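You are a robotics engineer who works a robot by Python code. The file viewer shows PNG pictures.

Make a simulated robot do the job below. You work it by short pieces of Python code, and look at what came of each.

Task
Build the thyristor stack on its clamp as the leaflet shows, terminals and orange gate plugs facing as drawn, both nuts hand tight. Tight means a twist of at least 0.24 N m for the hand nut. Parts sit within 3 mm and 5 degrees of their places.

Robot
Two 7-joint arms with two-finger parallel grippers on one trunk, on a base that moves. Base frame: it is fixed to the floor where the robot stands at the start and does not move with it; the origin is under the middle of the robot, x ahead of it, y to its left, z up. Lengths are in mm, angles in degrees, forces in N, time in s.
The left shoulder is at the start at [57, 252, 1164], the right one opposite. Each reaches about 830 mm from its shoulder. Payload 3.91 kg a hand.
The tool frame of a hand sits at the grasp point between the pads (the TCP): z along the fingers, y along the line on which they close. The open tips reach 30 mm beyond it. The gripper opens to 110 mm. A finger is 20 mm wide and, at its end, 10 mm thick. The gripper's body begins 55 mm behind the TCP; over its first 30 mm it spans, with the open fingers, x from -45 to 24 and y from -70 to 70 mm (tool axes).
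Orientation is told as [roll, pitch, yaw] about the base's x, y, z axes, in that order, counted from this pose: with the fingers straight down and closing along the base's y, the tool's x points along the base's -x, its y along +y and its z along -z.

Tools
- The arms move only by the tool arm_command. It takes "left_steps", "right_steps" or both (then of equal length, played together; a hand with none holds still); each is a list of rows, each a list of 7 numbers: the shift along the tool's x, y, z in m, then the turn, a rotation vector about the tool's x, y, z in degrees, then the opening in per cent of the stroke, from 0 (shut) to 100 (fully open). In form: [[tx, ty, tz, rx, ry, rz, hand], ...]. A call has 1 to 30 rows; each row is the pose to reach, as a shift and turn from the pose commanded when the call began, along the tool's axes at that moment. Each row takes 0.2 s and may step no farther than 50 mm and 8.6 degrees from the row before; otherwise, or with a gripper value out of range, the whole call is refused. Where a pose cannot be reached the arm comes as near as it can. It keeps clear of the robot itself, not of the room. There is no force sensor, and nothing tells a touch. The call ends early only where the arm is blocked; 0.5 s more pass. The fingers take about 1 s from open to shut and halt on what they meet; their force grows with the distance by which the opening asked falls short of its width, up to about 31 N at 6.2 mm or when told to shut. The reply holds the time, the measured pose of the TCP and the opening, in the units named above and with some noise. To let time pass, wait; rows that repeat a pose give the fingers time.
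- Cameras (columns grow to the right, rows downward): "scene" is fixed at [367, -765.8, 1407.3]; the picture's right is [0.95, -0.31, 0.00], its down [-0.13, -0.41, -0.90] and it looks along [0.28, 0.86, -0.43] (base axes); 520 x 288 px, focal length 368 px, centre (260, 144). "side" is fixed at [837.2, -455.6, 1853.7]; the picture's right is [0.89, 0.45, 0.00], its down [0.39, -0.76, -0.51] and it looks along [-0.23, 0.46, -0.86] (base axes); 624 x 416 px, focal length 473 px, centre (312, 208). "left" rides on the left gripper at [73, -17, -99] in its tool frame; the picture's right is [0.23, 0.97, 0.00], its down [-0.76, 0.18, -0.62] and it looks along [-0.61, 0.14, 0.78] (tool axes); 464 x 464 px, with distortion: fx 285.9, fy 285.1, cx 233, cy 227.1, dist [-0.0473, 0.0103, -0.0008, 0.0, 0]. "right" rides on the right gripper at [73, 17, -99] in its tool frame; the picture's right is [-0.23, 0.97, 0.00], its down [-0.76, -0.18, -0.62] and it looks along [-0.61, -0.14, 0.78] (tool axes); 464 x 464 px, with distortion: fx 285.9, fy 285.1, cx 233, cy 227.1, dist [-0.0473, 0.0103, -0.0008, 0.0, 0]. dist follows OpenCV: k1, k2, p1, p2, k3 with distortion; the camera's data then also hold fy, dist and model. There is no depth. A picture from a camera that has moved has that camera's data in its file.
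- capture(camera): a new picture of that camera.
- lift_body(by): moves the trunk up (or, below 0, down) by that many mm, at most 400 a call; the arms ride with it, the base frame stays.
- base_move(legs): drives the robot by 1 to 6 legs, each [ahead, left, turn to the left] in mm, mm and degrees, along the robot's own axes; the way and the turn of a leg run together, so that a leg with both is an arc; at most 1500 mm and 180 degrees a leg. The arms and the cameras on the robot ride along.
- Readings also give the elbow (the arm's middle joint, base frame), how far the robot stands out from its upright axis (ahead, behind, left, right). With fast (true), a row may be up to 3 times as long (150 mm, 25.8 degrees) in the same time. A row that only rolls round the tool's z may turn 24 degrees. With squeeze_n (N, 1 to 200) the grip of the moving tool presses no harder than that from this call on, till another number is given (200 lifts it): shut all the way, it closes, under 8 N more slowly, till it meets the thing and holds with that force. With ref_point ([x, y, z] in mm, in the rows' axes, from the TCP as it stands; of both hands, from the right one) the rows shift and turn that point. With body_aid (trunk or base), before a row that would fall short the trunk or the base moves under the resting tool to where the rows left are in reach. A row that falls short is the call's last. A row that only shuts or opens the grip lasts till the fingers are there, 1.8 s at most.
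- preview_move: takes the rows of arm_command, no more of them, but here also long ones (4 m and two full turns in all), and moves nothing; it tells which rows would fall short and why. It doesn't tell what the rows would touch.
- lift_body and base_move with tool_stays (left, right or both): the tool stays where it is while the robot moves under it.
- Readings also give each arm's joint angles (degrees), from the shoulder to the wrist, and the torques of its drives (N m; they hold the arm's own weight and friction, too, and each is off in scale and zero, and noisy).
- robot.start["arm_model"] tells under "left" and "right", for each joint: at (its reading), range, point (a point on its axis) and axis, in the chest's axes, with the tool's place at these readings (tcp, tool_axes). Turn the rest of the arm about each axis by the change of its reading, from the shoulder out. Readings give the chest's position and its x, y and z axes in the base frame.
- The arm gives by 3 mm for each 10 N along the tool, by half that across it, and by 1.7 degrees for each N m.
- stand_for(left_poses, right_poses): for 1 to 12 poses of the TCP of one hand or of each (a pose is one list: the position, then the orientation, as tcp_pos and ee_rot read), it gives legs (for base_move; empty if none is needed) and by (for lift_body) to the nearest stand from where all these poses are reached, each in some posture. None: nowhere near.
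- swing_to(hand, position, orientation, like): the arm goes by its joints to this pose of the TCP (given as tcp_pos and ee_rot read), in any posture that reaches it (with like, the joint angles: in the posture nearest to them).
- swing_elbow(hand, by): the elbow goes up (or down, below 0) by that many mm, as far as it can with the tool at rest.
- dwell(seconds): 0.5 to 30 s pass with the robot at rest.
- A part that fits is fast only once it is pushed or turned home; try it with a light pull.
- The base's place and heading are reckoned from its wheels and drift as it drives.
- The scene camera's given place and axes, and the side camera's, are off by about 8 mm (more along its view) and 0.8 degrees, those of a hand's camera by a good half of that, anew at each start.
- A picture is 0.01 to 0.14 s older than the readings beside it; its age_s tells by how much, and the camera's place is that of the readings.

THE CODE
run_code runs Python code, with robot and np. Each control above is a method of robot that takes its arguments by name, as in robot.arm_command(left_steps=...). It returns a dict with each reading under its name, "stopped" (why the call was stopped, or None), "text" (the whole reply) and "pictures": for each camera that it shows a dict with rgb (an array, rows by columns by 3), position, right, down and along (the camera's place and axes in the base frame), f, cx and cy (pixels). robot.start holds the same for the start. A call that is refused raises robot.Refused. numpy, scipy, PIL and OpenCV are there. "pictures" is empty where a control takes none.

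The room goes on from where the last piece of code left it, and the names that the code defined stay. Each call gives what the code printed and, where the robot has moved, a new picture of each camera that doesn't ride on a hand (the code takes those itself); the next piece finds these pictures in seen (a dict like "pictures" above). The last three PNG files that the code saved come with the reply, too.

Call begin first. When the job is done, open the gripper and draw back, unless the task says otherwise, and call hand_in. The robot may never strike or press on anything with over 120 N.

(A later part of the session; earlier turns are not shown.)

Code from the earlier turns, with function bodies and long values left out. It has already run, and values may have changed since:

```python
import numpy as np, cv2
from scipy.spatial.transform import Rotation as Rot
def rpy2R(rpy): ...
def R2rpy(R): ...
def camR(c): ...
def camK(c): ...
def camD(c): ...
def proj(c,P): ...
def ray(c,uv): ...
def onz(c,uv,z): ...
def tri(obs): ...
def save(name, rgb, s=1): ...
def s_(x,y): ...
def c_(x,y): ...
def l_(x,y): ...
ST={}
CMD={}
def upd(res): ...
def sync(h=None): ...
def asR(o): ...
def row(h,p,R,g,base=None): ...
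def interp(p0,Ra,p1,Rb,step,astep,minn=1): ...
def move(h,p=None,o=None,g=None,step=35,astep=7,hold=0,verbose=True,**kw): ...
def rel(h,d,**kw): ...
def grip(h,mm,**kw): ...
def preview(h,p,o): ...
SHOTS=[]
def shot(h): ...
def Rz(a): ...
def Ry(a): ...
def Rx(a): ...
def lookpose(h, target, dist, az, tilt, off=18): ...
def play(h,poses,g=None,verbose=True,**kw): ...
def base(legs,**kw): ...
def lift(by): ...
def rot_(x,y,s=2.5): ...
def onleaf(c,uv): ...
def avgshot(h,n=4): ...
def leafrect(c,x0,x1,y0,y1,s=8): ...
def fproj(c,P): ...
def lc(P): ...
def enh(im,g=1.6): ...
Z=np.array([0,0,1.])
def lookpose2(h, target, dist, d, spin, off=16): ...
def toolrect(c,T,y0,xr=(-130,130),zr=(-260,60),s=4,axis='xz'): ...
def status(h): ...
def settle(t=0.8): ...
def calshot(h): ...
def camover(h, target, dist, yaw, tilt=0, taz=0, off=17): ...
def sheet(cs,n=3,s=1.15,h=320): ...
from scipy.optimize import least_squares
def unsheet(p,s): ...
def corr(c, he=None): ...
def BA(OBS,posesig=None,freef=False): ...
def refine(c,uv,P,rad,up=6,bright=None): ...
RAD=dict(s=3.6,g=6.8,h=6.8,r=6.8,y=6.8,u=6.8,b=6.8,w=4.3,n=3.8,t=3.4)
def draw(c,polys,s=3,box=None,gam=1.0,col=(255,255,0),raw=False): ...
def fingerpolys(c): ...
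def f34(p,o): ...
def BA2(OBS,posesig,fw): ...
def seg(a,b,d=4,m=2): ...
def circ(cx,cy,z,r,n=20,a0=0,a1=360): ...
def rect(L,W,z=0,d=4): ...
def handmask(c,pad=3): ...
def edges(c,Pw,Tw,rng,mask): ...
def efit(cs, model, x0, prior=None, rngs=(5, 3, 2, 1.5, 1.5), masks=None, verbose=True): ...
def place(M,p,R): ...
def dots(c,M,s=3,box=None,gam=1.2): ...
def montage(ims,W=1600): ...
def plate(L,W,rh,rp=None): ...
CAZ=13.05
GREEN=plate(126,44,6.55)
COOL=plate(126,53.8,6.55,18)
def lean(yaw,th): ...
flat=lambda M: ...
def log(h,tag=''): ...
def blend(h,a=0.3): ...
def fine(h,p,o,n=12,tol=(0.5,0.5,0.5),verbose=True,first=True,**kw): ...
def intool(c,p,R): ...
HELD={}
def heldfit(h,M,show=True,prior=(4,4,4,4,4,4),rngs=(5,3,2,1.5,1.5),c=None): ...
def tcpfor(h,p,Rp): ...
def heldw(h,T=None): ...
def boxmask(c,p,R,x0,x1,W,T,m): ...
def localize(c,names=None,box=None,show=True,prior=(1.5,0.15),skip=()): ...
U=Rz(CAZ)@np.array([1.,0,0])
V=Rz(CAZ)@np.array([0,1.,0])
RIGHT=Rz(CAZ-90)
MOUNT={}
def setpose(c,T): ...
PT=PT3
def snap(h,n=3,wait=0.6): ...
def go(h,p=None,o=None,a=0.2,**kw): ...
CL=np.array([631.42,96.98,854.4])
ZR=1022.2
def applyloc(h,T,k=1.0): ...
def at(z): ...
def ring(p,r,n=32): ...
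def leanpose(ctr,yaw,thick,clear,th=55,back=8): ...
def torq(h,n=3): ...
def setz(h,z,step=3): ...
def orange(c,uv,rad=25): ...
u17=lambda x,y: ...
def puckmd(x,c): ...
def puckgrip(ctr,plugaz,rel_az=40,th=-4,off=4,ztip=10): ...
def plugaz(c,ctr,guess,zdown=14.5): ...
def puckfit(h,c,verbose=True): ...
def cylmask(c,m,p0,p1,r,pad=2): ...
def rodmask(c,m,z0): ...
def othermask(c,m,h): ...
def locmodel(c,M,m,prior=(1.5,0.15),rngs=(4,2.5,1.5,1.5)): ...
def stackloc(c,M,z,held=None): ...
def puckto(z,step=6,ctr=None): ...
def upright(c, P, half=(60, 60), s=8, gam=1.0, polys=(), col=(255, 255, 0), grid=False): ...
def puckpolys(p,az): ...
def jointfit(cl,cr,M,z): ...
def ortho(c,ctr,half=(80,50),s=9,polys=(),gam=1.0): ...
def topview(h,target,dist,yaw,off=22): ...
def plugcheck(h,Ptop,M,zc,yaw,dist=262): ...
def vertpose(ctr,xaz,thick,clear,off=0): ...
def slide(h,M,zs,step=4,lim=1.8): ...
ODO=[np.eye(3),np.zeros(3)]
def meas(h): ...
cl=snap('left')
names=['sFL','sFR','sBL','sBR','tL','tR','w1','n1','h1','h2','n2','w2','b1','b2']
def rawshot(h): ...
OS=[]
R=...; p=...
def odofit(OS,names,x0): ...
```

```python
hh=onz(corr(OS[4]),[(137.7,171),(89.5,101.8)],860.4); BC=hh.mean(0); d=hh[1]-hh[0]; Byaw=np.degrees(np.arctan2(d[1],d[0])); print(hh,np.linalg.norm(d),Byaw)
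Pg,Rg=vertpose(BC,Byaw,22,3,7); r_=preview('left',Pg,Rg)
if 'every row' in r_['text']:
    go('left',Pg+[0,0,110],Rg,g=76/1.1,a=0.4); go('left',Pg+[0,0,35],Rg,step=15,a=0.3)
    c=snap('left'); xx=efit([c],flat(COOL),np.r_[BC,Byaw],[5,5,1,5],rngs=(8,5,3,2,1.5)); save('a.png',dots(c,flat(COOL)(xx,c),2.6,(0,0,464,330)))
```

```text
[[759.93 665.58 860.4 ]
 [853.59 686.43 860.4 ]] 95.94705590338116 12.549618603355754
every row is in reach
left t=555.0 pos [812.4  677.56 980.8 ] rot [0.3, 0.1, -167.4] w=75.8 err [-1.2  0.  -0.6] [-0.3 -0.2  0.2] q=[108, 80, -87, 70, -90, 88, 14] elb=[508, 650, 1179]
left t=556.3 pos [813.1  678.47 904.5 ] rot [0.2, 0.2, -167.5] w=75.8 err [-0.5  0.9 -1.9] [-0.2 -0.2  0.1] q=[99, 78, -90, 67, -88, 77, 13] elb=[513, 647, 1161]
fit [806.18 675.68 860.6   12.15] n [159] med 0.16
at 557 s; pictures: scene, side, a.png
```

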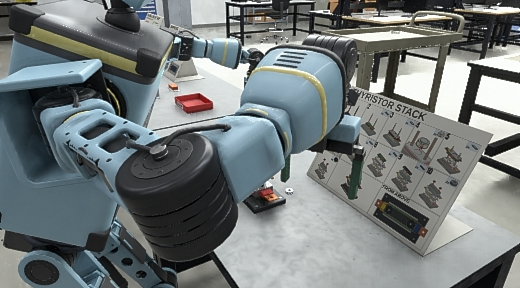

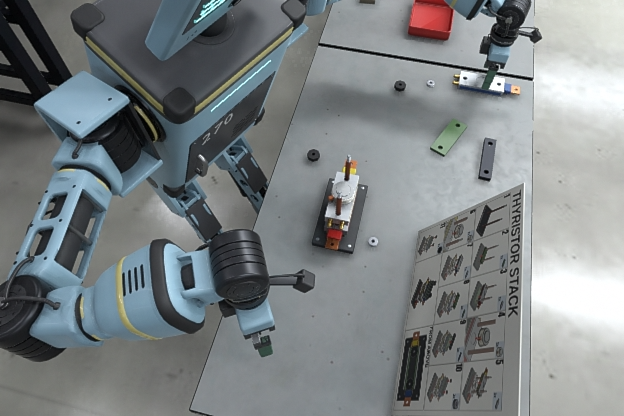

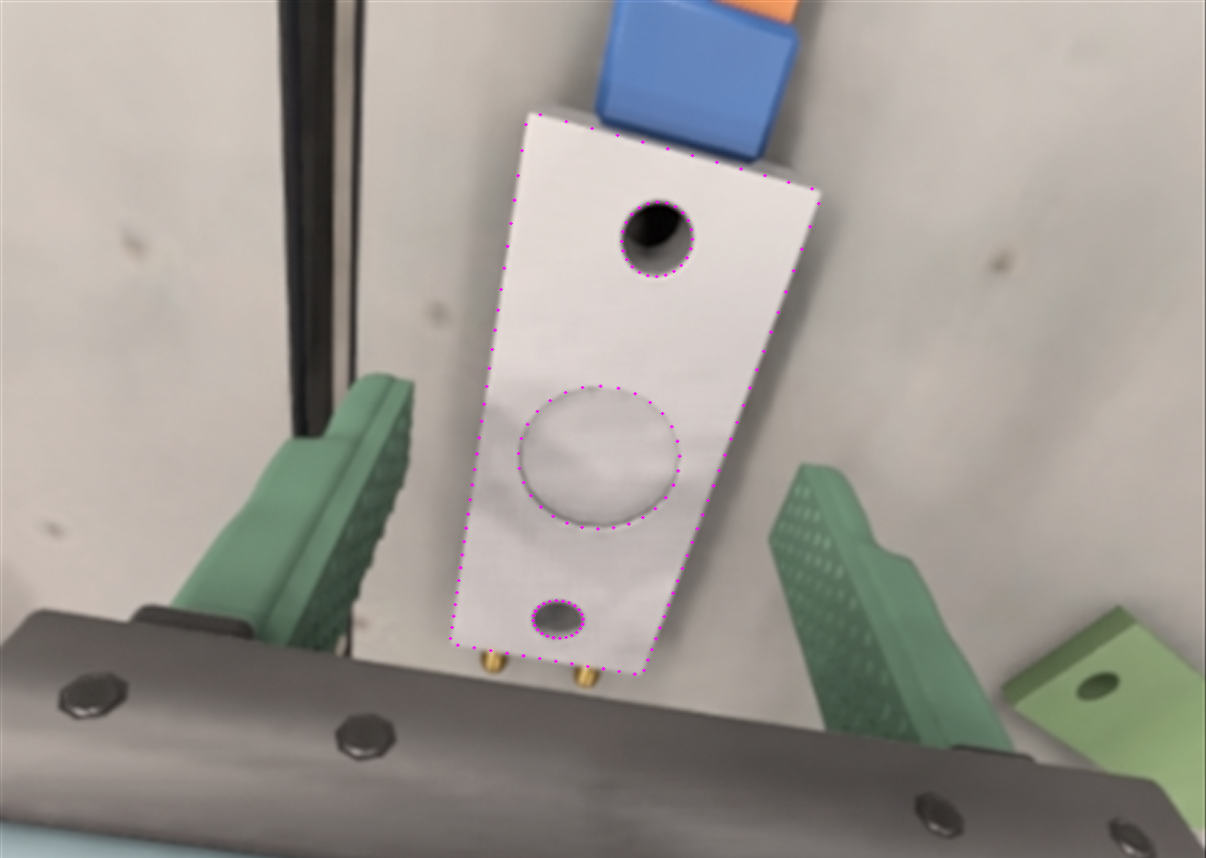

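```python
TIGHT=dict(prior=(1.5,1.0,1.0,0.4,2,0.6),rngs=(3,2,1.5,1.2))
Pg,Rg=vertpose(xx[:3],xx[3],22,3,7); move('left',Pg+[0,0,8],Rg,step=8); move('left',Pg,Rg,step=3)
c=snap('left'); xx=efit([c],flat(COOL),xx,[5,5,1,5]); HELD['left']=intool(c,xx[:3],Rz(xx[3])); print(HELD['left'][0])
assert abs(HELD['left'][0][1])<2.5
grip('left',57); grip('left',0)
rel('left',[0,0,15],step=3)
c,im0=heldfit('left',COOL,c=snap('left'),show=False,**TIGHT)
rel('left',[0,0,60],step=15); go('left',[740,500,1075],[0,0,150],step=20,a=0.3)
p,R=tcpfor('left',at(1058)-75*U,RIGHT); go('left',p,R,step=20,a=0.3)
c=snap('left'); c,im=heldfit('left',COOL,c=c,show=False,prior=(1,0.3,1,0.3,2,0.3),rngs=(2,1.5,1.2))
T=localize(c,box=(-85,112,54,22),prior=(1.5,0.25)); save('a.png',montage([cv2.resize(i,None,fx=.65,fy=.65,interpolation=cv2.INTER_AREA) for i in(im0,im)]))
```

```text
left t=558.1 pos [813.7  676.57 879.2 ] rot [-0.1, -0.1, -167.7] w=75.8 err [ 0.7 -0.6 -0.4] [0.1 0.1 0.3] q=[96, 76, -90, 66, -87, 74, 12] elb=[519, 642, 1153]
left t=559.1 pos [813.41 675.87 871.9 ] rot [-0.1, -0.1, -167.8] w=75.8 err [ 0.4 -1.3  0.3] [0.1 0.1 0.2] q=[95, 76, -90, 65, -86, 73, 12] elb=[520, 639, 1153]
fit [805.67 676.77 859.9   12.08] n [110] med 0.12
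[-7.27 -1.18 11.69]
left t=560.5 pos [813.4  676.07 872.1 ] rot [-0.1, -0.1, -167.8] w=56.4 err [ 0.4 -1.1  0.5] [0.1 0.1 0.2] q=[95, 76, -90, 65, -86, 73, 12] elb=[522, 639, 1149]
left t=561.3 pos [813.3  676.87 872.5 ] rot [-0.1, -0.1, -167.7] w=53.9 err [ 0.3 -0.3  0.9] [0.1 0.1 0.3] q=[95, 76, -90, 65, -86, 73, 12] elb=[522, 639, 1149]
left t=562.6 pos [813.81 675.57 887.8 ] rot [-0.1, -0.1, -167.8] w=53.9 err [ 0.8 -1.6  1.2] [0.1 0.1 0.2] q=[96, 76, -90, 66, -87, 75, 12] elb=[518, 643, 1156]
fit [ 0.03  1.03  0.22  0.11 -0.29 -0.05] n [90] med 0.11
held: in tool [-7.23 -0.15 11.92] world [805.92 675.78 874.68] rpy [ 0.11 -0.29 12.04] w 53.9
left t=564.4 pos [814.2  676.07 946.  ] rot [-0.1, -0.1, -167.7] w=53.9 err [ 1.2 -1.1 -0.6] [0.1 0.1 0.3] q=[102, 79, -86, 69, -90, 84, 13] elb=[506, 647, 1168]
left t=567.3 pos [ 741.15  499.42 1075.7 ] rot [0.3, -0.2, 149.6] w=53.9 err [ 1.2 -0.6  0.7] [-0.2  0.3 -0.3] q=[112, 82, -76, 109, -85, 103, 8] elb=[488, 662, 1192]
left t=572.7 pos [ 560.69   73.27 1071.8 ] rot [0.2, -0.4, 103.2] w=53.9 err [0.8 0.4 1.9] [0.1 0.1 0.2] q=[119, 16, -82, 123, -78, 95, 43] elb=[686, 348, 1232]
fit [ 0.12 -0.13 -0.53 -0.01 -0.77  0.01] n [77] med 0.19
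held: in tool [-7.12 -0.29 11.39] world [ 558.74   80.07 1059.11] rpy [ -0.04  -0.73 -76.9 ] w 53.9
loc [-0.82 -0.87 -0.48 -0.02  0.01 -0.05] {'sBL': 5.5, 'tR': 0.0}
 rod tips seen shifted by [-0.71 -0.94 -0.53] [-0.79 -0.96 -0.5 ]
at 573 s; pictures: scene, side, b.png, a.png
```

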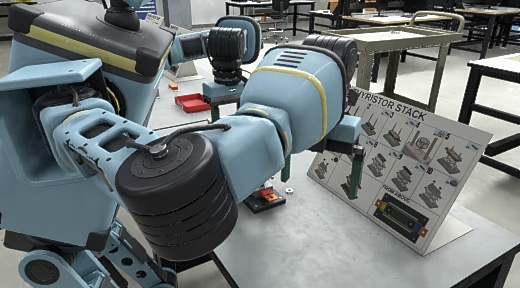

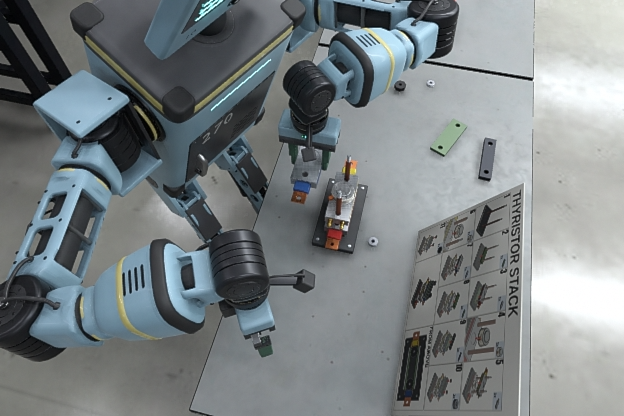

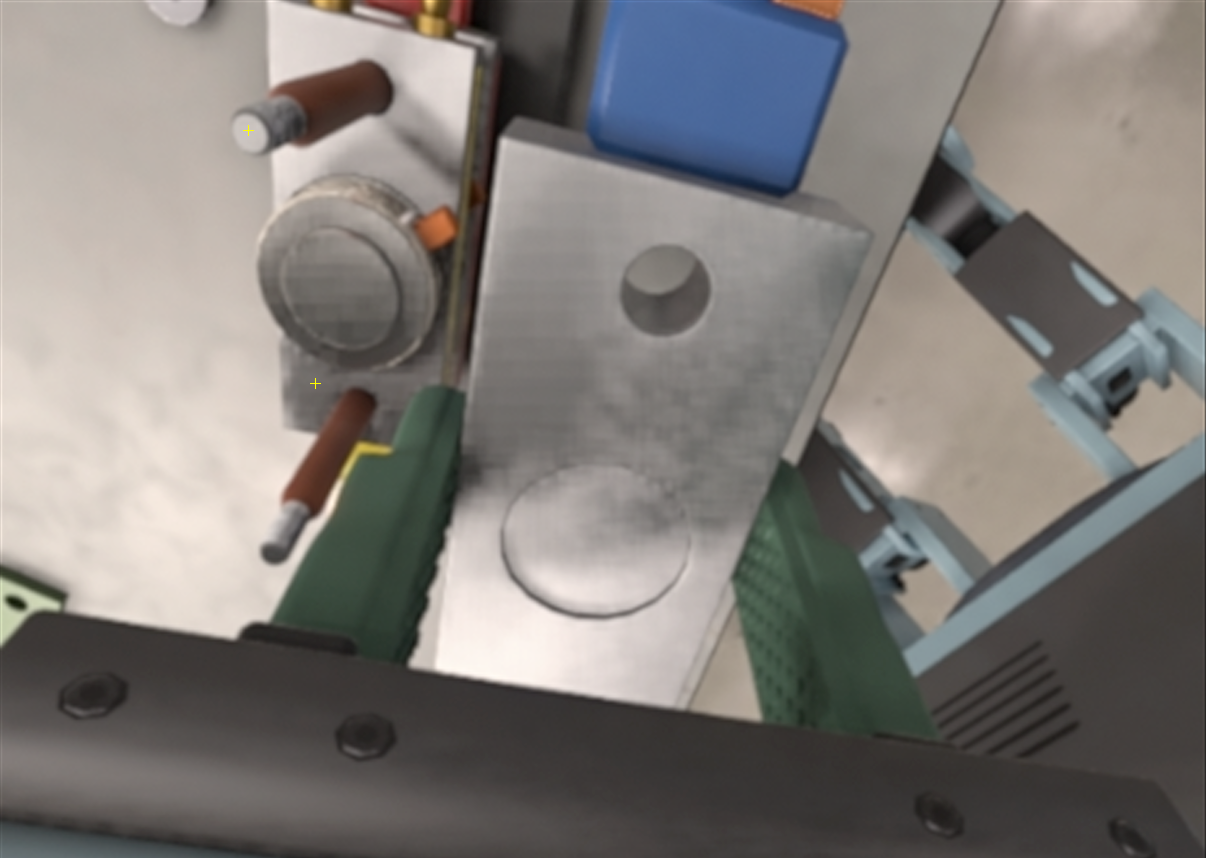

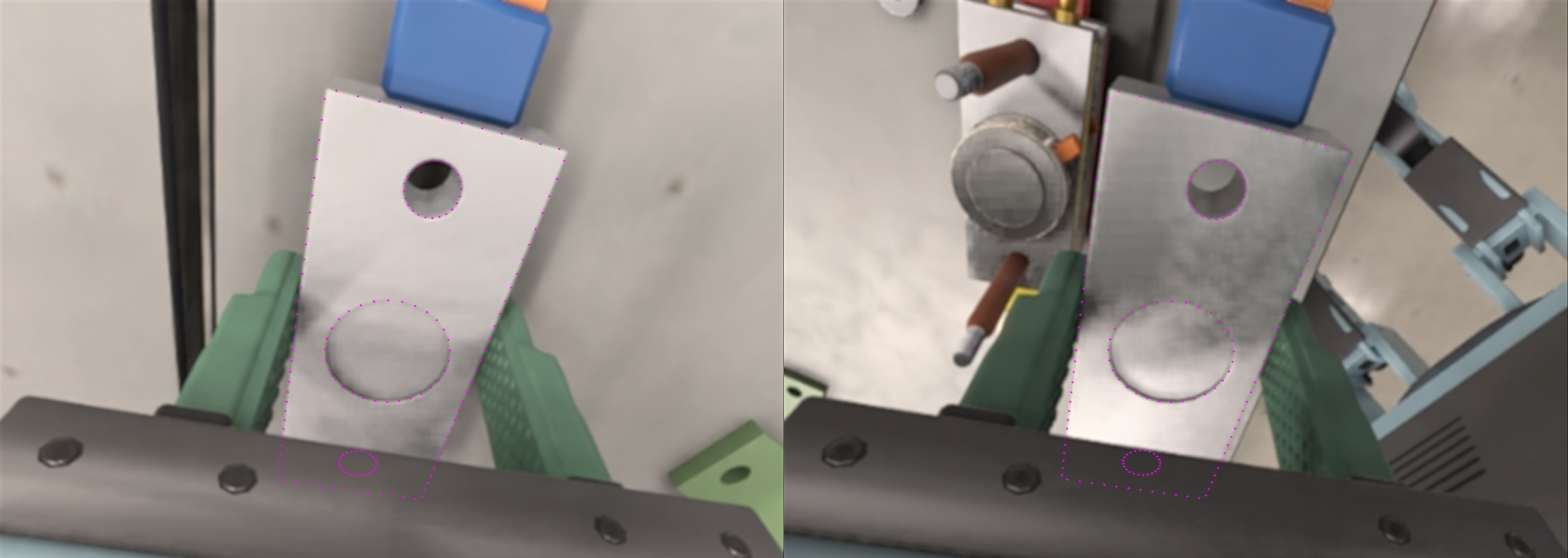

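```python
def locpts(c,names,prior=(1.5,0.15)):
    obs=[]
    for k in names:
        uv=fproj(corr(c),PT[k])[0]; r=refine(c,uv,PT[k],3.3 if k[0]=='t' else RAD[k[0]])
        if r is not None: r=refine(c,r,PT[k],3.3 if k[0]=='t' else RAD[k[0]])
        if r is not None: obs.append((k,r))
    P=np.array([PT[k] for k,_ in obs]); UV=np.array([r for _,r in obs]); cc=corr(c); o=cc['position']
    def tf(x,P): return (P-o)@Rot.from_rotvec(x[3:],degrees=True).as_matrix().T+o+x[:3]
    s=least_squares(lambda x:np.r_[(fproj(cc,tf(x,P))-UV).ravel()/0.3,x[:3]/prior[0],x[3:]/prior[1]],np.zeros(6),loss='soft_l1',f_scale=2); x=s.x
    T=lambda P:tf(x,np.atleast_2d(P))
    print('loc',x,{k:round(float(np.linalg.norm(r)),1) for (k,_),r in zip(obs,s.fun[:-6].reshape(-1,2)*0.3)},'tips',T(PT['tL'])[0]-PT['tL'],T(PT['tR'])[0]-PT['tR'])
    return T
T=locpts(c,['tL','tR']); im=draw(c,[ring(T(PT['tL'])[0],3.6),ring(T(PT['tR'])[0],3.6)],3.5,(60,20,260,250)); applyloc('left',T)
HELD['left']=(HELD['left'][0]+[0,0,0.25],HELD['left'][1]@Ry(0.4))
p,R=tcpfor('left',at(1057),RIGHT); move('left',p,R,step=15)
p,R=tcpfor('left',at(ZR+4+22),RIGHT); move('left',p,R,step=4)
slide('left',COOL,[1039,1022],step=3)
c=SHOTS[-1]
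save('b.png',montage([im,draw(c,[ring(PT['tL'],3.6),ring(PT['tR'],3.6)],3.5,(140,40,380,290),1.0)]))
```

```text
loc [-0.57  0.54 -3.11 -0.06  0.02  0.04] {'tL': 0.1, 'tR': 0.1} tips [-0.73  0.39 -3.27] [-0.66  0.41 -3.18]
left t=574.9 pos [ 633.66   89.91 1066.6 ] rot [0.2, -0.4, 103.2] w=53.9 err [ 0.8  0.1 -2. ] [-0.3  0.   0.2] q=[117, 22, -83, 116, -81, 96, 29] elb=[688, 386, 1219]
left t=575.7 pos [ 632.06   90.61 1055.4 ] rot [0.2, -0.4, 103.2] w=53.9 err [-0.8  0.7 -4.4] [-0.3  0.   0.2] q=[116, 22, -83, 116, -82, 96, 29] elb=[685, 387, 1213]
left t=576.8 pos [ 631.26   89.71 1046.9 ] rot [0.2, -0.4, 103.2] w=53.9 err [-1.6 -0.2 -3.7] [-0.3  0.   0.2] q=[115, 22, -84, 116, -83, 95, 29] elb=[687, 388, 1208]
fit [-0.11  0.14  0.06  0.05  0.18  0.13] n [80] med 0.15
held: in tool [-7.23 -0.15 11.7 ] world [ 631.26   97.05 1038.95] rpy [  0.05   0.18 -76.82] w 53.9
  slip 0.19 0.23 lag -3.7 [24.44, -0.28, 7.56, -0.73, -0.05, -0.04, 0.06]
left t=578.8 pos [ 631.06   89.5  1028.7 ] rot [0.2, -0.5, 103.2] w=53.9 err [-1.7 -0.4 -4.9] [-0.2  0.1  0.2] q=[113, 22, -86, 117, -86, 94, 29] elb=[686, 390, 1196]
fit [-0.02 -0.05  0.    0.03  0.1  -0.06] n [77] med 0.13
held: in tool [-7.25 -0.19 11.7 ] world [ 631.3    97.09 1021.94] rpy [  0.08   0.28 -76.87] w 53.9
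  slip 0.17 0.3 lag -4.6 [24.76, -0.38, 7.6, -0.45, -0.08, -0.03, 0.09]
at 579 s; pictures: scene, side, a.png, b.png
```

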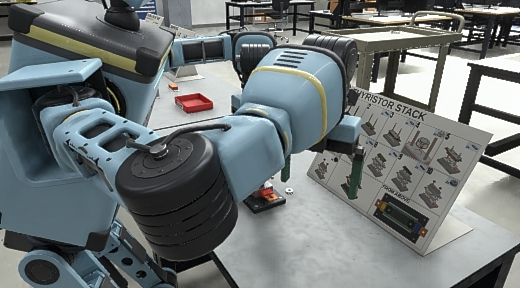

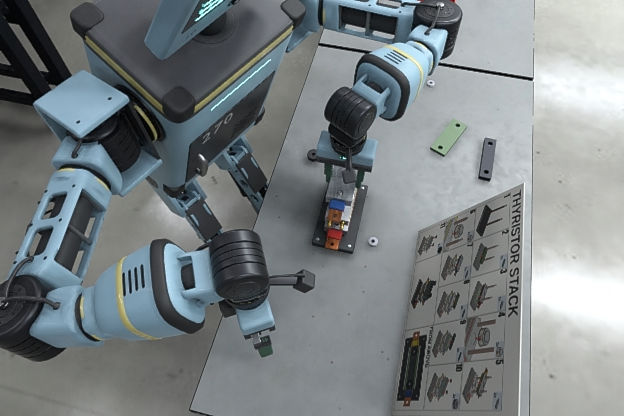

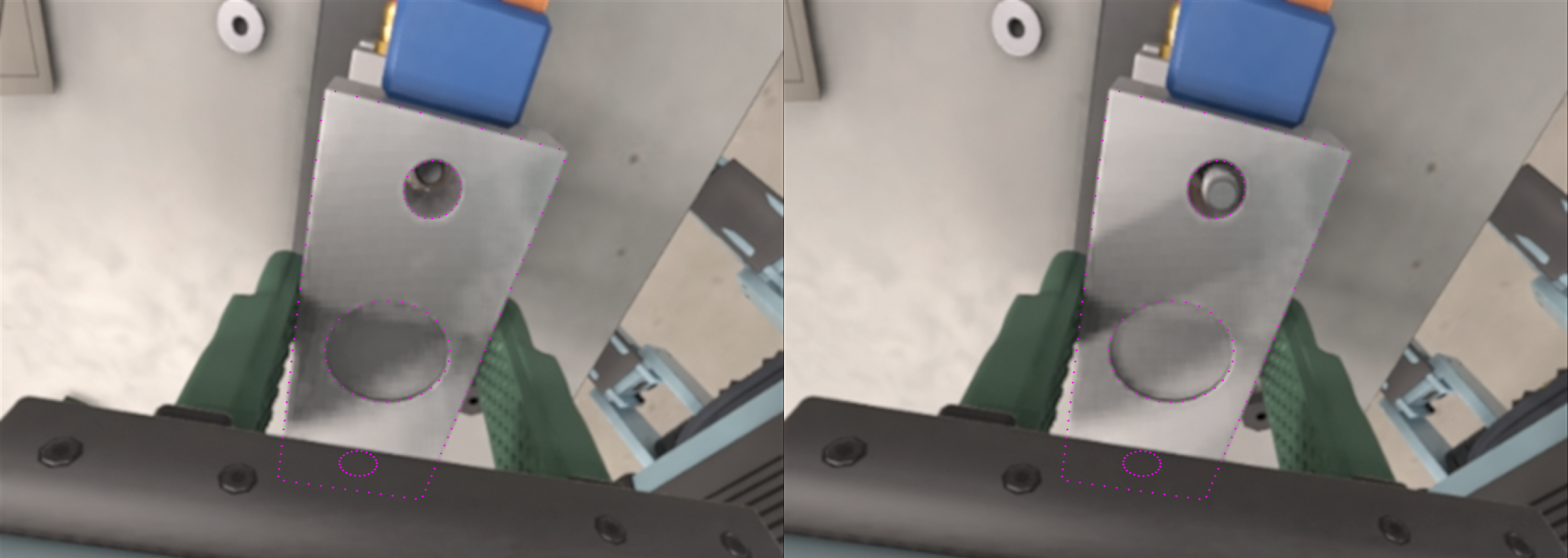

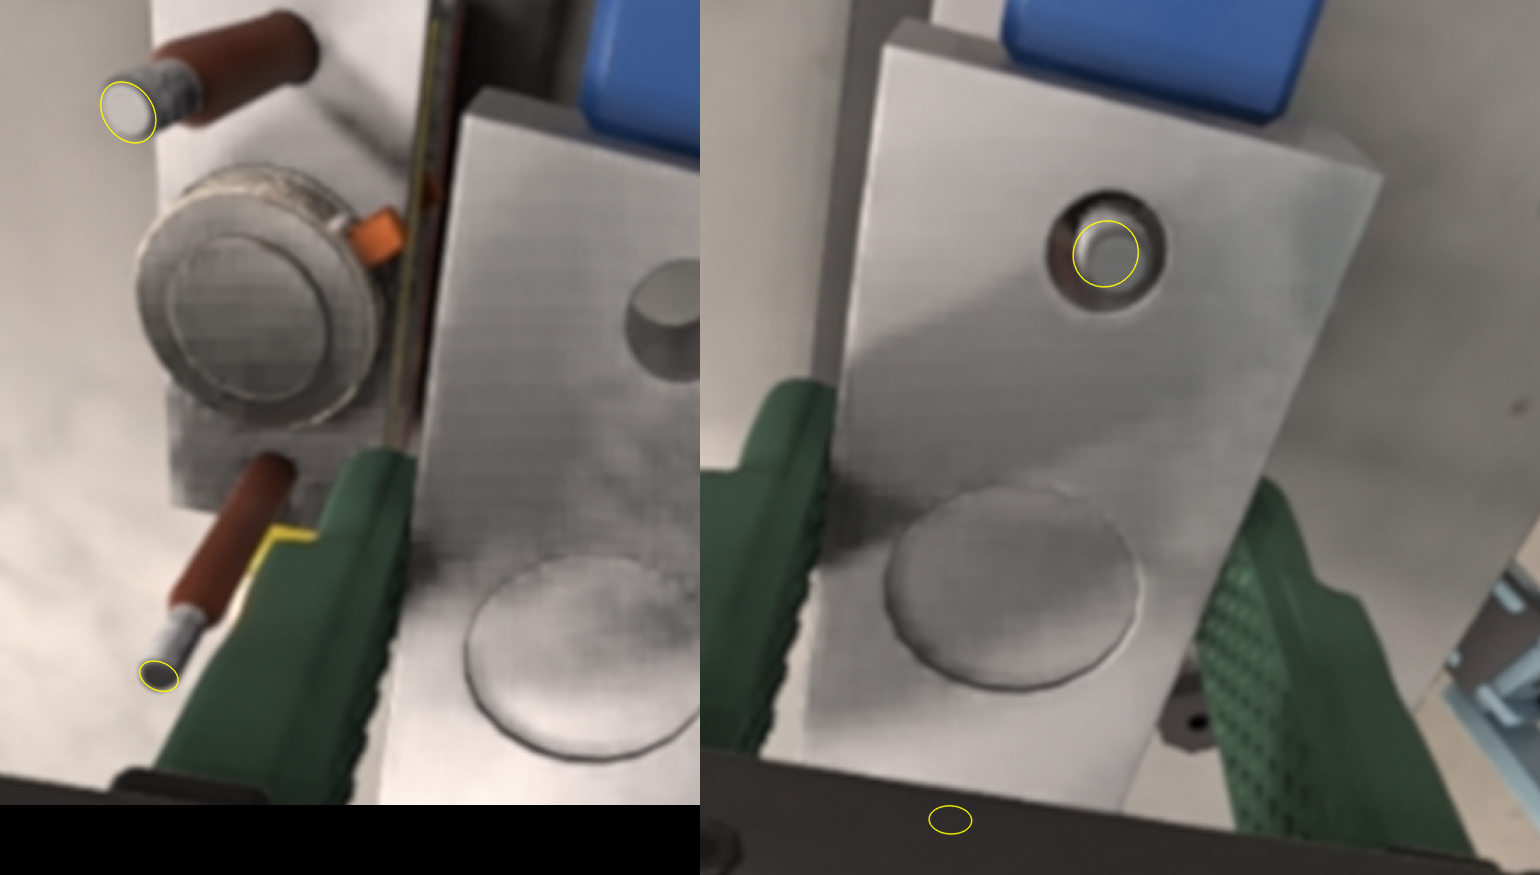

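```python
p,R=CMD['left']; CMD['left']=(p+0.6*U+0.3*V+[0,0,-3.8],R)
p,R=tcpfor('left',at(1015),RIGHT); move('left',p,R,step=2)
ok=slide('left',COOL,[1003,986],step=3)
if ok:
    for z in(982.5,981,979.5,978.2):
        setz('left',z,1.5); t=torq('left',2); print(z,meas('left')[0]-CMD['left'][0],t)
```

```text
left t=580.1 pos [ 633.56   89.81 1028.3 ] rot [0.2, -0.4, 103.2] w=53.9 err [0.6 0.  1.7] [0.  0.  0.2] q=[113, 22, -86, 117, -86, 94, 29] elb=[690, 387, 1197]
left t=581.3 pos [ 632.06   89.91 1016.1 ] rot [0.1, -0.4, 103.2] w=53.9 err [-0.9  0.1  1.5] [ 0.  -0.1  0.2] q=[112, 22, -87, 117, -88, 93, 29] elb=[684, 391, 1189]
fit [ 0.01  0.02  0.01  0.06 -0.02  0.02] n [76] med 0.17
held: in tool [-7.23 -0.17 11.71] world [ 631.4    96.96 1002.99] rpy [  0.06  -0.02 -76.93] w 53.9
  slip 0.03 0.06 lag 1.4 [23.63, -0.44, 7.49, 0.48, 0.07, -0.12, 0.11]
left t=583.2 pos [632.36  88.71 997.8 ] rot [0.3, -0.3, 103.2] w=53.9 err [-0.6 -1.1  0.2] [-0.1  0.1  0.2] q=[110, 22, -88, 117, -90, 92, 29] elb=[688, 390, 1179]
fit [-0.02  0.05  0.04 -0.07  0.24  0.09] n [72] med 0.16
held: in tool [-7.25 -0.12 11.75] world [631.34  96.96 985.95] rpy [ -0.01   0.23 -76.83] w 53.9
  slip 0.09 0.26 lag 0.3 [24.14, -0.62, 7.18, 1.01, -0.04, 0.01, 0.06]
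982.5 [-0.27  0.3   1.7 ] [24.37 -0.19  7.66  0.73 -0.07  0.01  0.09]
981 [-0.56 -0.7   0.6 ] [24.34 -0.42  7.64  0.72 -0.1  -0.01  0.07]
979.5 [-0.27 -0.    0.9 ] [24.02 -0.57  7.55  0.85 -0.06  0.02  0.08]
978.2 [-1.46 -0.5   0.7 ] [23.66 -0.32  7.48  0.57 -0.09 -0.01  0.09]
at 590 s; pictures: scene, side, a.png
```

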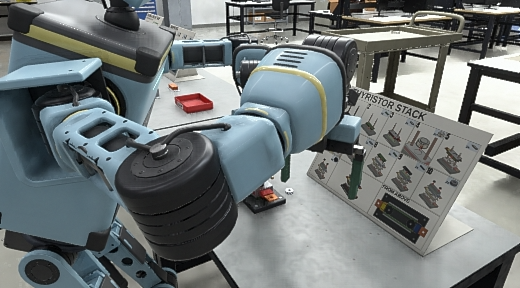

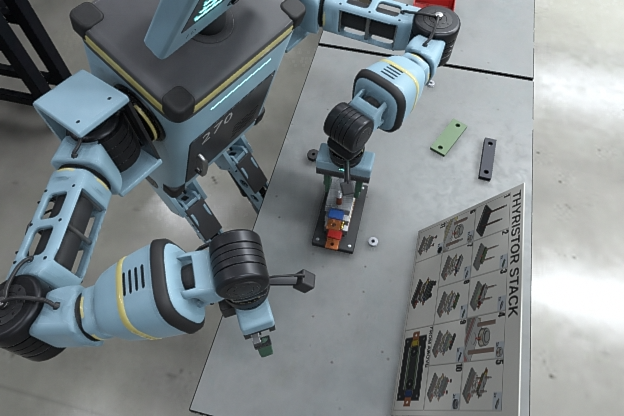

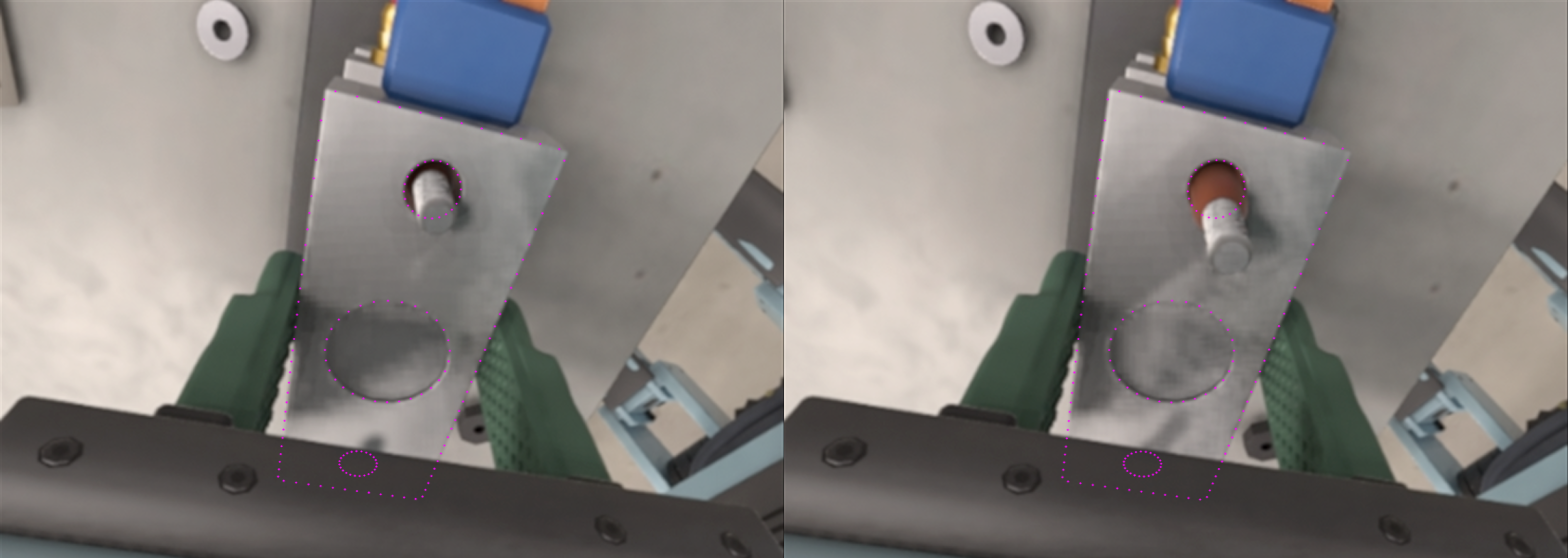

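```python
for z in(977,975.8):
    setz('left',z,1.5); t=torq('left',2); print(z,meas('left')[0]-CMD['left'][0],t)
setz('left',977.5,1.5); grip('left',70)
rel('left',[0,0,30],step=5); rel('left',[0,0,70],step=15)
c=snap('left'); xx=efit([c],flat(COOL),np.r_[at(979),CAZ-90],[2,2,1.5,1],masks=[rodmask(c,handmask(c),979)]); save('a.png',dots(c,flat(COOL)(xx,c),2.6,(0,0,464,330)))
```

```text
977 [ 0.63  0.2  -0.1 ] [23.54 -0.72  7.17  0.93 -0.04  0.01  0.07]
975.8 [0.63 0.2  1.  ] [22.12 -0.78  6.6   1.01 -0.05 -0.01  0.06]
left t=594.2 pos [632.26  89.51 989.3 ] rot [0.2, -0.4, 103.2] w=69.7 err [-0.7 -0.3  0.1] [0.  0.  0.2] q=[110, 22, -90, 117, -91, 91, 29] elb=[687, 389, 1178]
left t=595.7 pos [ 631.97   88.11 1020.8 ] rot [0.2, -0.4, 103.2] w=69.7 err [-1.  -1.7  1.6] [0.  0.  0.2] q=[113, 22, -87, 117, -87, 93, 29] elb=[687, 387, 1196]
left t=597.1 pos [ 630.26   89.8  1089.9 ] rot [0.2, -0.4, 103.2] w=69.7 err [-2.7 -0.   0.7] [0.  0.  0.2] q=[119, 22, -80, 114, -78, 99, 29] elb=[682, 384, 1229]
fit [632.35  96.82 978.06 -76.99] n [114] med 0.16
at 598 s; pictures: scene, side, a.png
```

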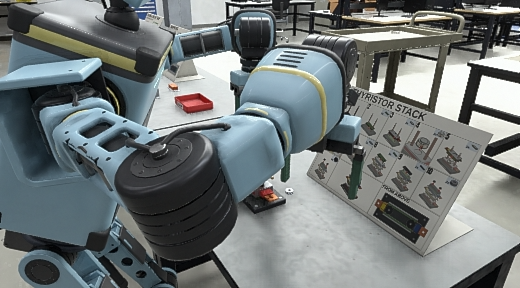

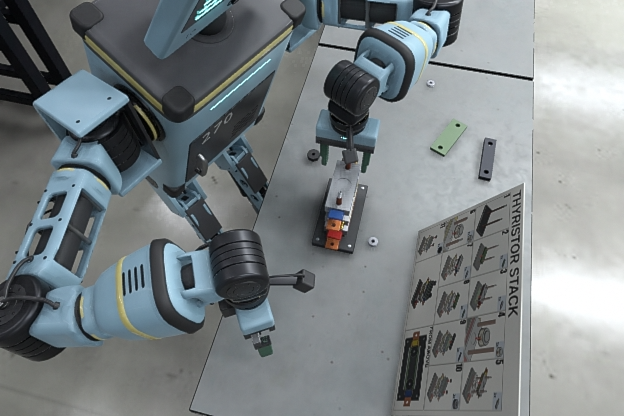

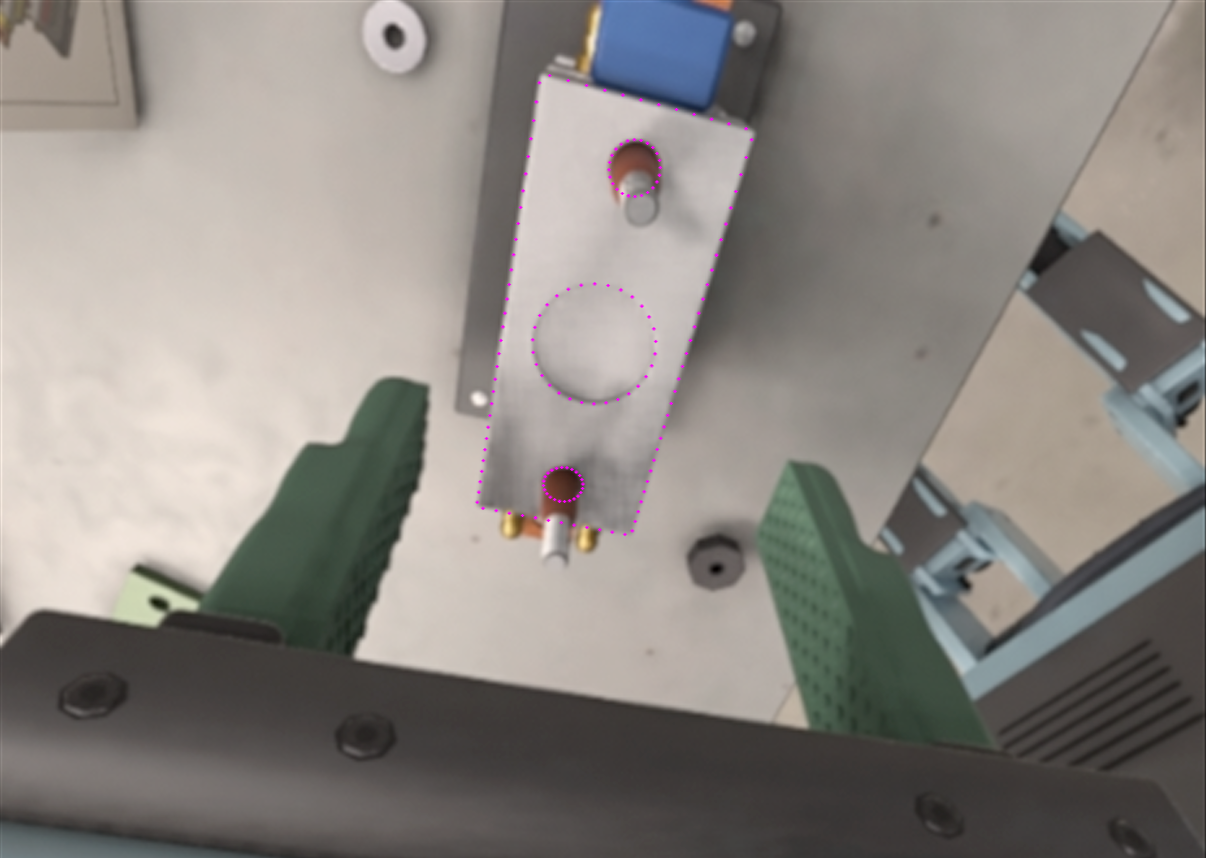

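```python
def pickflat(h,M,ctr,xaz,thick,clear,width,off=0,open_=None,zprior=1.0):
    Pg,Rg=vertpose(ctr,xaz,thick,clear,off)
    go(h,Pg+[0,0,110],Rg,g=(open_ or width+22)/1.1,a=0.4); go(h,Pg+[0,0,35],Rg,step=15,a=0.35)
    c=snap(h); xx=efit([c],flat(M),np.r_[ctr,xaz],[5,5,zprior,5],rngs=(8,5,3,2,1.5)); im=dots(c,flat(M)(xx,c),1.7,(0,0,464,330))
    Pg,Rg=vertpose(xx[:3],xx[3],thick,clear,off); move(h,Pg+[0,0,6],Rg,step=8); move(h,Pg,Rg,step=2)
    c=snap(h); xx=efit([c],flat(M),xx,[5,5,zprior,5]); HELD[h]=intool(c,xx[:3],Rz(xx[3])); print(HELD[h][0])
    assert abs(HELD[h][0][1])<2.5
    grip(h,width+3); grip(h,0); rel(h,[0,0,15],step=3)
    c,im2=heldfit(h,M,c=snap(h),show=False,**TIGHT)
    save('a.png',montage([im,cv2.resize(im2,None,fx=.654,fy=.654,interpolation=cv2.INTER_AREA)]))
G2=(PT['h1']+PT['h2'])/2; G2[2]=848.5; d=PT['h1']-PT['h2']; G2az=np.degrees(np.arctan2(d[1],d[0]))
go('left',[700,300,1090],[0,0,90],a=0.4)
pickflat('left',GREEN,G2,G2az,10,1.8,44)
```

```text
left t=599.6 pos [ 698.85  299.64 1088.5 ] rot [0.0, 0.0, 89.7] w=69.7 err [-1.2 -0.4 -1.5] [ 0.  -0.  -0.2] q=[115, 59, -76, 122, -79, 103, -14] elb=[600, 581, 1204]
left t=601.4 pos [785.86 447.91 980.1 ] rot [0.1, 0.0, 79.7] w=65.7 err [-1.9 -0.2 -0.2] [0.  0.1 0.3] q=[100, 72, -80, 104, -93, 91, -58] elb=[540, 631, 1166]
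left t=602.9 pos [788.56 446.32 906.9 ] rot [0.1, 0.1, 79.3] w=65.7 err [ 0.8 -1.8  1.6] [-0.1  0.1 -0.1] q=[98, 71, -87, 102, -97, 81, -58] elb=[544, 625, 1147]
fit [ 788.5   449.84  848.11 -100.72] n [117] med 0.21
left t=604.7 pos [788.95 450.82 876.  ] rot [0.1, 0.1, 79.2] w=65.7 err [0.5 1.  0.1] [-0.1  0.1  0. ] q=[94, 70, -88, 100, -98, 77, -59] elb=[546, 623, 1140]
left t=605.6 pos [788.95 451.02 870.6 ] rot [0.1, 0.1, 79.3] w=65.7 err [0.5 1.2 0.7] [-0.1  0.1  0.1] q=[94, 70, -88, 99, -99, 76, -59] elb=[550, 624, 1137]
fit [ 787.96  448.67  847.98 -101.02] n [94] med 0.17
[ 1.25  0.32 21.93]
left t=607.0 pos [788.95 451.02 870.6 ] rot [0.1, 0.1, 79.3] w=46.7 err [0.5 1.2 0.7] [-0.1  0.1  0.1] q=[94, 70, -88, 99, -99, 76, -59] elb=[550, 624, 1137]
left t=607.8 pos [788.85 451.02 870.6 ] rot [0.1, 0.1, 79.3] w=42.9 err [0.4 1.2 0.7] [-0.1  0.1  0.1] q=[94, 70, -88, 100, -99, 76, -59] elb=[548, 625, 1138]
left t=609.1 pos [787.25 449.31 885.  ] rot [0.1, 0.1, 79.3] w=42.9 err [-1.2 -0.5  0.1] [-0.1  0.1  0.1] q=[95, 70, -87, 100, -98, 78, -59] elb=[546, 626, 1142]
fit [-0.08 -0.39  0.   -0.11  0.19  0.28] n [73] med 0.15
held: in tool [ 1.17 -0.07 21.93] world [788.35 448.68 862.97] rpy [  -0.11    0.19 -100.74] w 42.9
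at 610 s; pictures: scene, side, a.png
```

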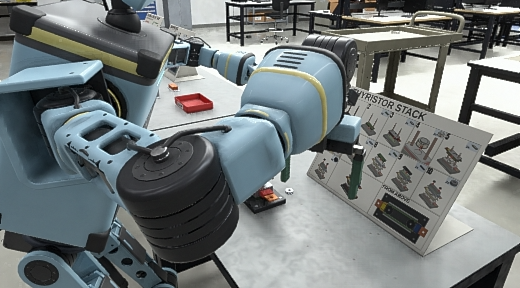

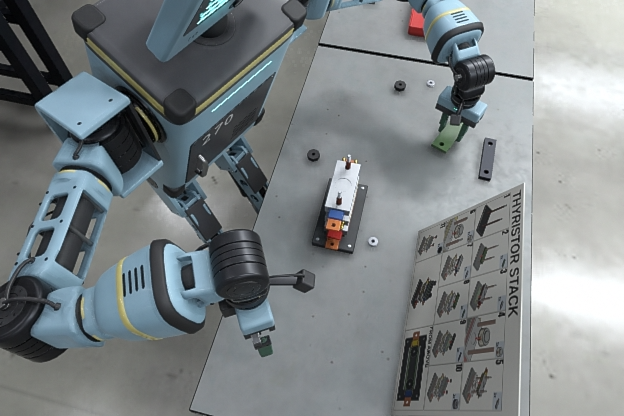

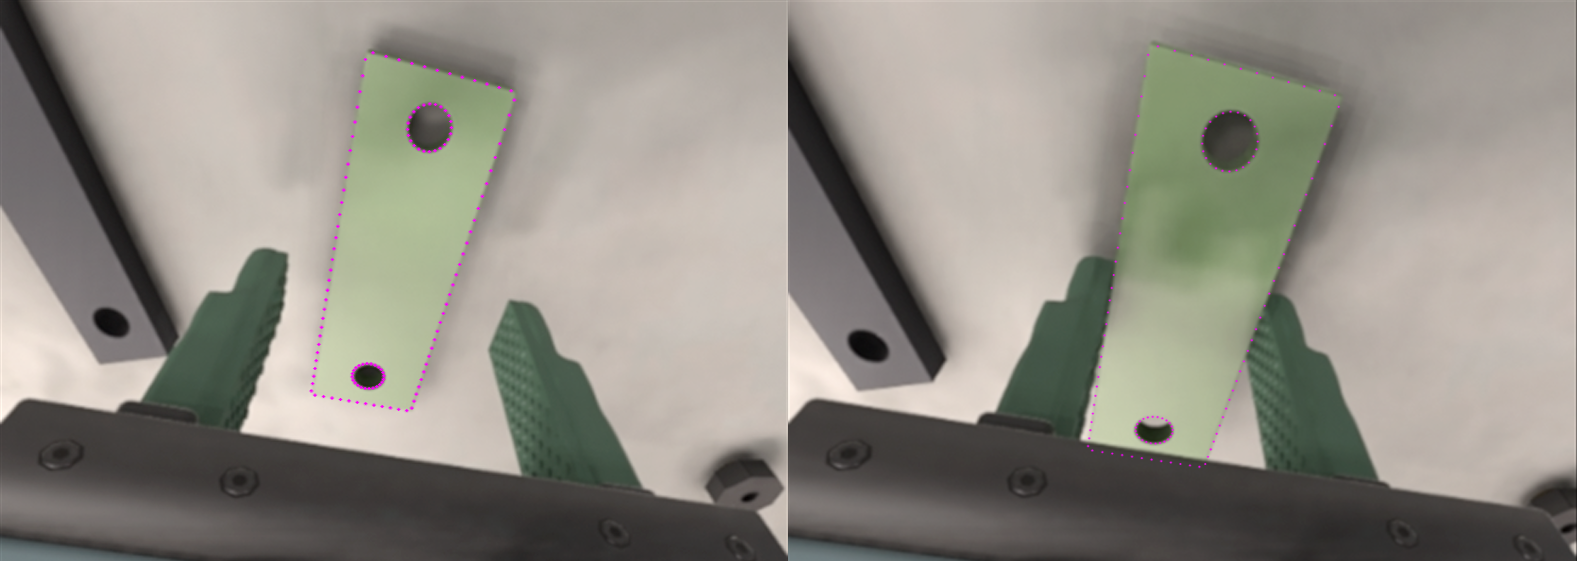

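```python
def locpts(c,names,prior=(1.5,1.5,0.5,0.15)):
    obs=[]
    for k in names:
        uv=fproj(corr(c),PT[k])[0]; r=refine(c,uv,PT[k],3.3 if k[0]=='t' else RAD[k[0]])
        if r is not None: r=refine(c,r,PT[k],3.3 if k[0]=='t' else RAD[k[0]])
        if r is not None: obs.append((k,r))
    P=np.array([PT[k] for k,_ in obs]); UV=np.array([r for _,r in obs]); cc=corr(c); o=cc['position']
    def tf(x,P): return (P-o)@Rot.from_rotvec(x[3:],degrees=True).as_matrix().T+o+x[:3]
    s=least_squares(lambda x:np.r_[(fproj(cc,tf(x,P))-UV).ravel()/0.5,x[:3]/np.array(prior[:3]),x[3:]/prior[3]],np.zeros(6)); x=s.x
    T=lambda P:tf(x,np.atleast_2d(P))
    print('loc',x,{k:round(float(np.linalg.norm(r)),1) for (k,_),r in zip(obs,s.fun[:-6].reshape(-1,2)*0.5)},'tips',T(PT['tL'])[0]-PT['tL'],T(PT['tR'])[0]-PT['tR'])
    return T
def overrods(h,M,thick):
    rel(h,[0,0,70],step=15); go(h,[720,320,1075],[0,0,100],step=25,a=0.3)
    p,R=tcpfor(h,at(ZR+14+thick)-65*U,RIGHT); go(h,p,R,step=20,a=0.35); go(h,p+3*Z,R,a=0.3,verbose=False); go(h,p,R,a=0.25,verbose=False)
    c=snap(h); c,im=heldfit(h,M,c=c,show=False,prior=(1,0.3,1,0.3,1.5,0.3),rngs=(2,1.5,1.2))
    T=locpts(c,['tL','tR']); im=draw(c,[ring(T(PT['tL'])[0],3.6),ring(T(PT['tR'])[0],3.6)],3,(60,20,300,270)); applyloc(h,T)
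    p,R=tcpfor(h,at(ZR+12+thick),RIGHT); move(h,p,R,step=15)
    p,R=tcpfor(h,at(ZR+4+thick),RIGHT); move(h,p,R,step=4)
    ok=slide(h,M,[ZR-4+thick,ZR-0.5],step=2.5); c=SHOTS[-1]
    save('b.png',montage([im,draw(c,[ring(PT['tL'],3.6),ring(PT['tR'],3.6)],3.5,(140,30,380,290),1.2)])); return ok
ok=overrods('left',GREEN,10)
```

```text
left t=611.1 pos [789.25 449.02 955.5 ] rot [0.1, 0.1, 79.3] w=42.9 err [ 0.8 -0.8  0.6] [-0.1  0.1  0.1] q=[104, 72, -86, 103, -93, 87, -58] elb=[545, 630, 1165]
left t=613.1 pos [ 718.81  321.08 1077.1 ] rot [0.0, 0.0, 99.9] w=42.9 err [-1.2  1.1  2.1] [-0.  0.  0.] q=[114, 61, -77, 119, -82, 103, -10] elb=[591, 588, 1195]
left t=616.5 pos [ 566.87   84.58 1067.3 ] rot [-0.1, 0.4, 102.9] w=42.9 err [-0.8  1.1 -0.8] [-0.2 -0.  -0.1] q=[117, 18, -80, 125, -79, 96, 42] elb=[687, 365, 1221]
fit [ 0.14 -0.15 -0.6  -0.08 -0.74  0.1 ] n [73] med 0.15
held: in tool [ 1.31 -0.22 21.33] world [ 568.32   82.31 1046.87] rpy [ -0.14  -0.81 -76.89] w 42.9
loc [-0.61 -0.98 -0.07 -0.05  0.02  0.05] {'tL': 0.2, 'tR': 0.1} tips [-0.76 -1.09 -0.19] [-0.68 -1.07 -0.11]
left t=619.8 pos [ 628.55   97.   1065.2 ] rot [-0.5, -0.4, 102.8] w=42.9 err [-2.3 -1.  -0.3] [-0.1 -0.3 -0.1] q=[116, 23, -81, 117, -82, 98, 29] elb=[684, 390, 1215]
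left t=620.6 pos [ 629.05   97.5  1058.  ] rot [-0.5, -0.4, 102.8] w=42.9 err [-1.8 -0.5  0.5] [-0.1 -0.3 -0.1] q=[115, 23, -82, 118, -83, 97, 29] elb=[687, 394, 1209]
left t=621.6 pos [ 631.95   96.01 1049.6 ] rot [-0.4, -0.4, 102.8] w=42.9 err [ 1.1 -2.   0.1] [-0.1 -0.2 -0.1] q=[115, 23, -83, 118, -84, 96, 29] elb=[688, 390, 1207]
fit [ 0.03  0.02  0.45 -0.02  1.07 -0.11] n [70] med 0.14
held: in tool [ 1.34 -0.19 21.78] world [ 631.4    96.95 1027.75] rpy [ -0.02   1.07 -77.07] w 42.9
  slip 0.45 1.07 lag 0.3 [22.37, -0.25, 6.76, -0.16, -0.15, -0.09, 0.08]
left t=623.1 pos [ 630.55   97.1  1043.1 ] rot [-0.5, -0.4, 102.8] w=42.9 err [-0.3 -0.9  0.1] [-0.1 -0.3 -0.1] q=[115, 23, -84, 118, -84, 96, 29] elb=[683, 392, 1201]
fit [-0.06  0.04  0.21 -0.01 -0.02 -0.01] n [71] med 0.14
held: in tool [ 1.28 -0.15 21.98] world [ 631.35   97.   1021.05] rpy [ -0.04   1.05 -77.08] w 42.9
  slip 0.66 1.05 lag 0.2 [22.6, -0.59, 7.01, -0.52, -0.11, -0.02, 0.06]
at 624 s; pictures: scene, side, a.png, b.png
```

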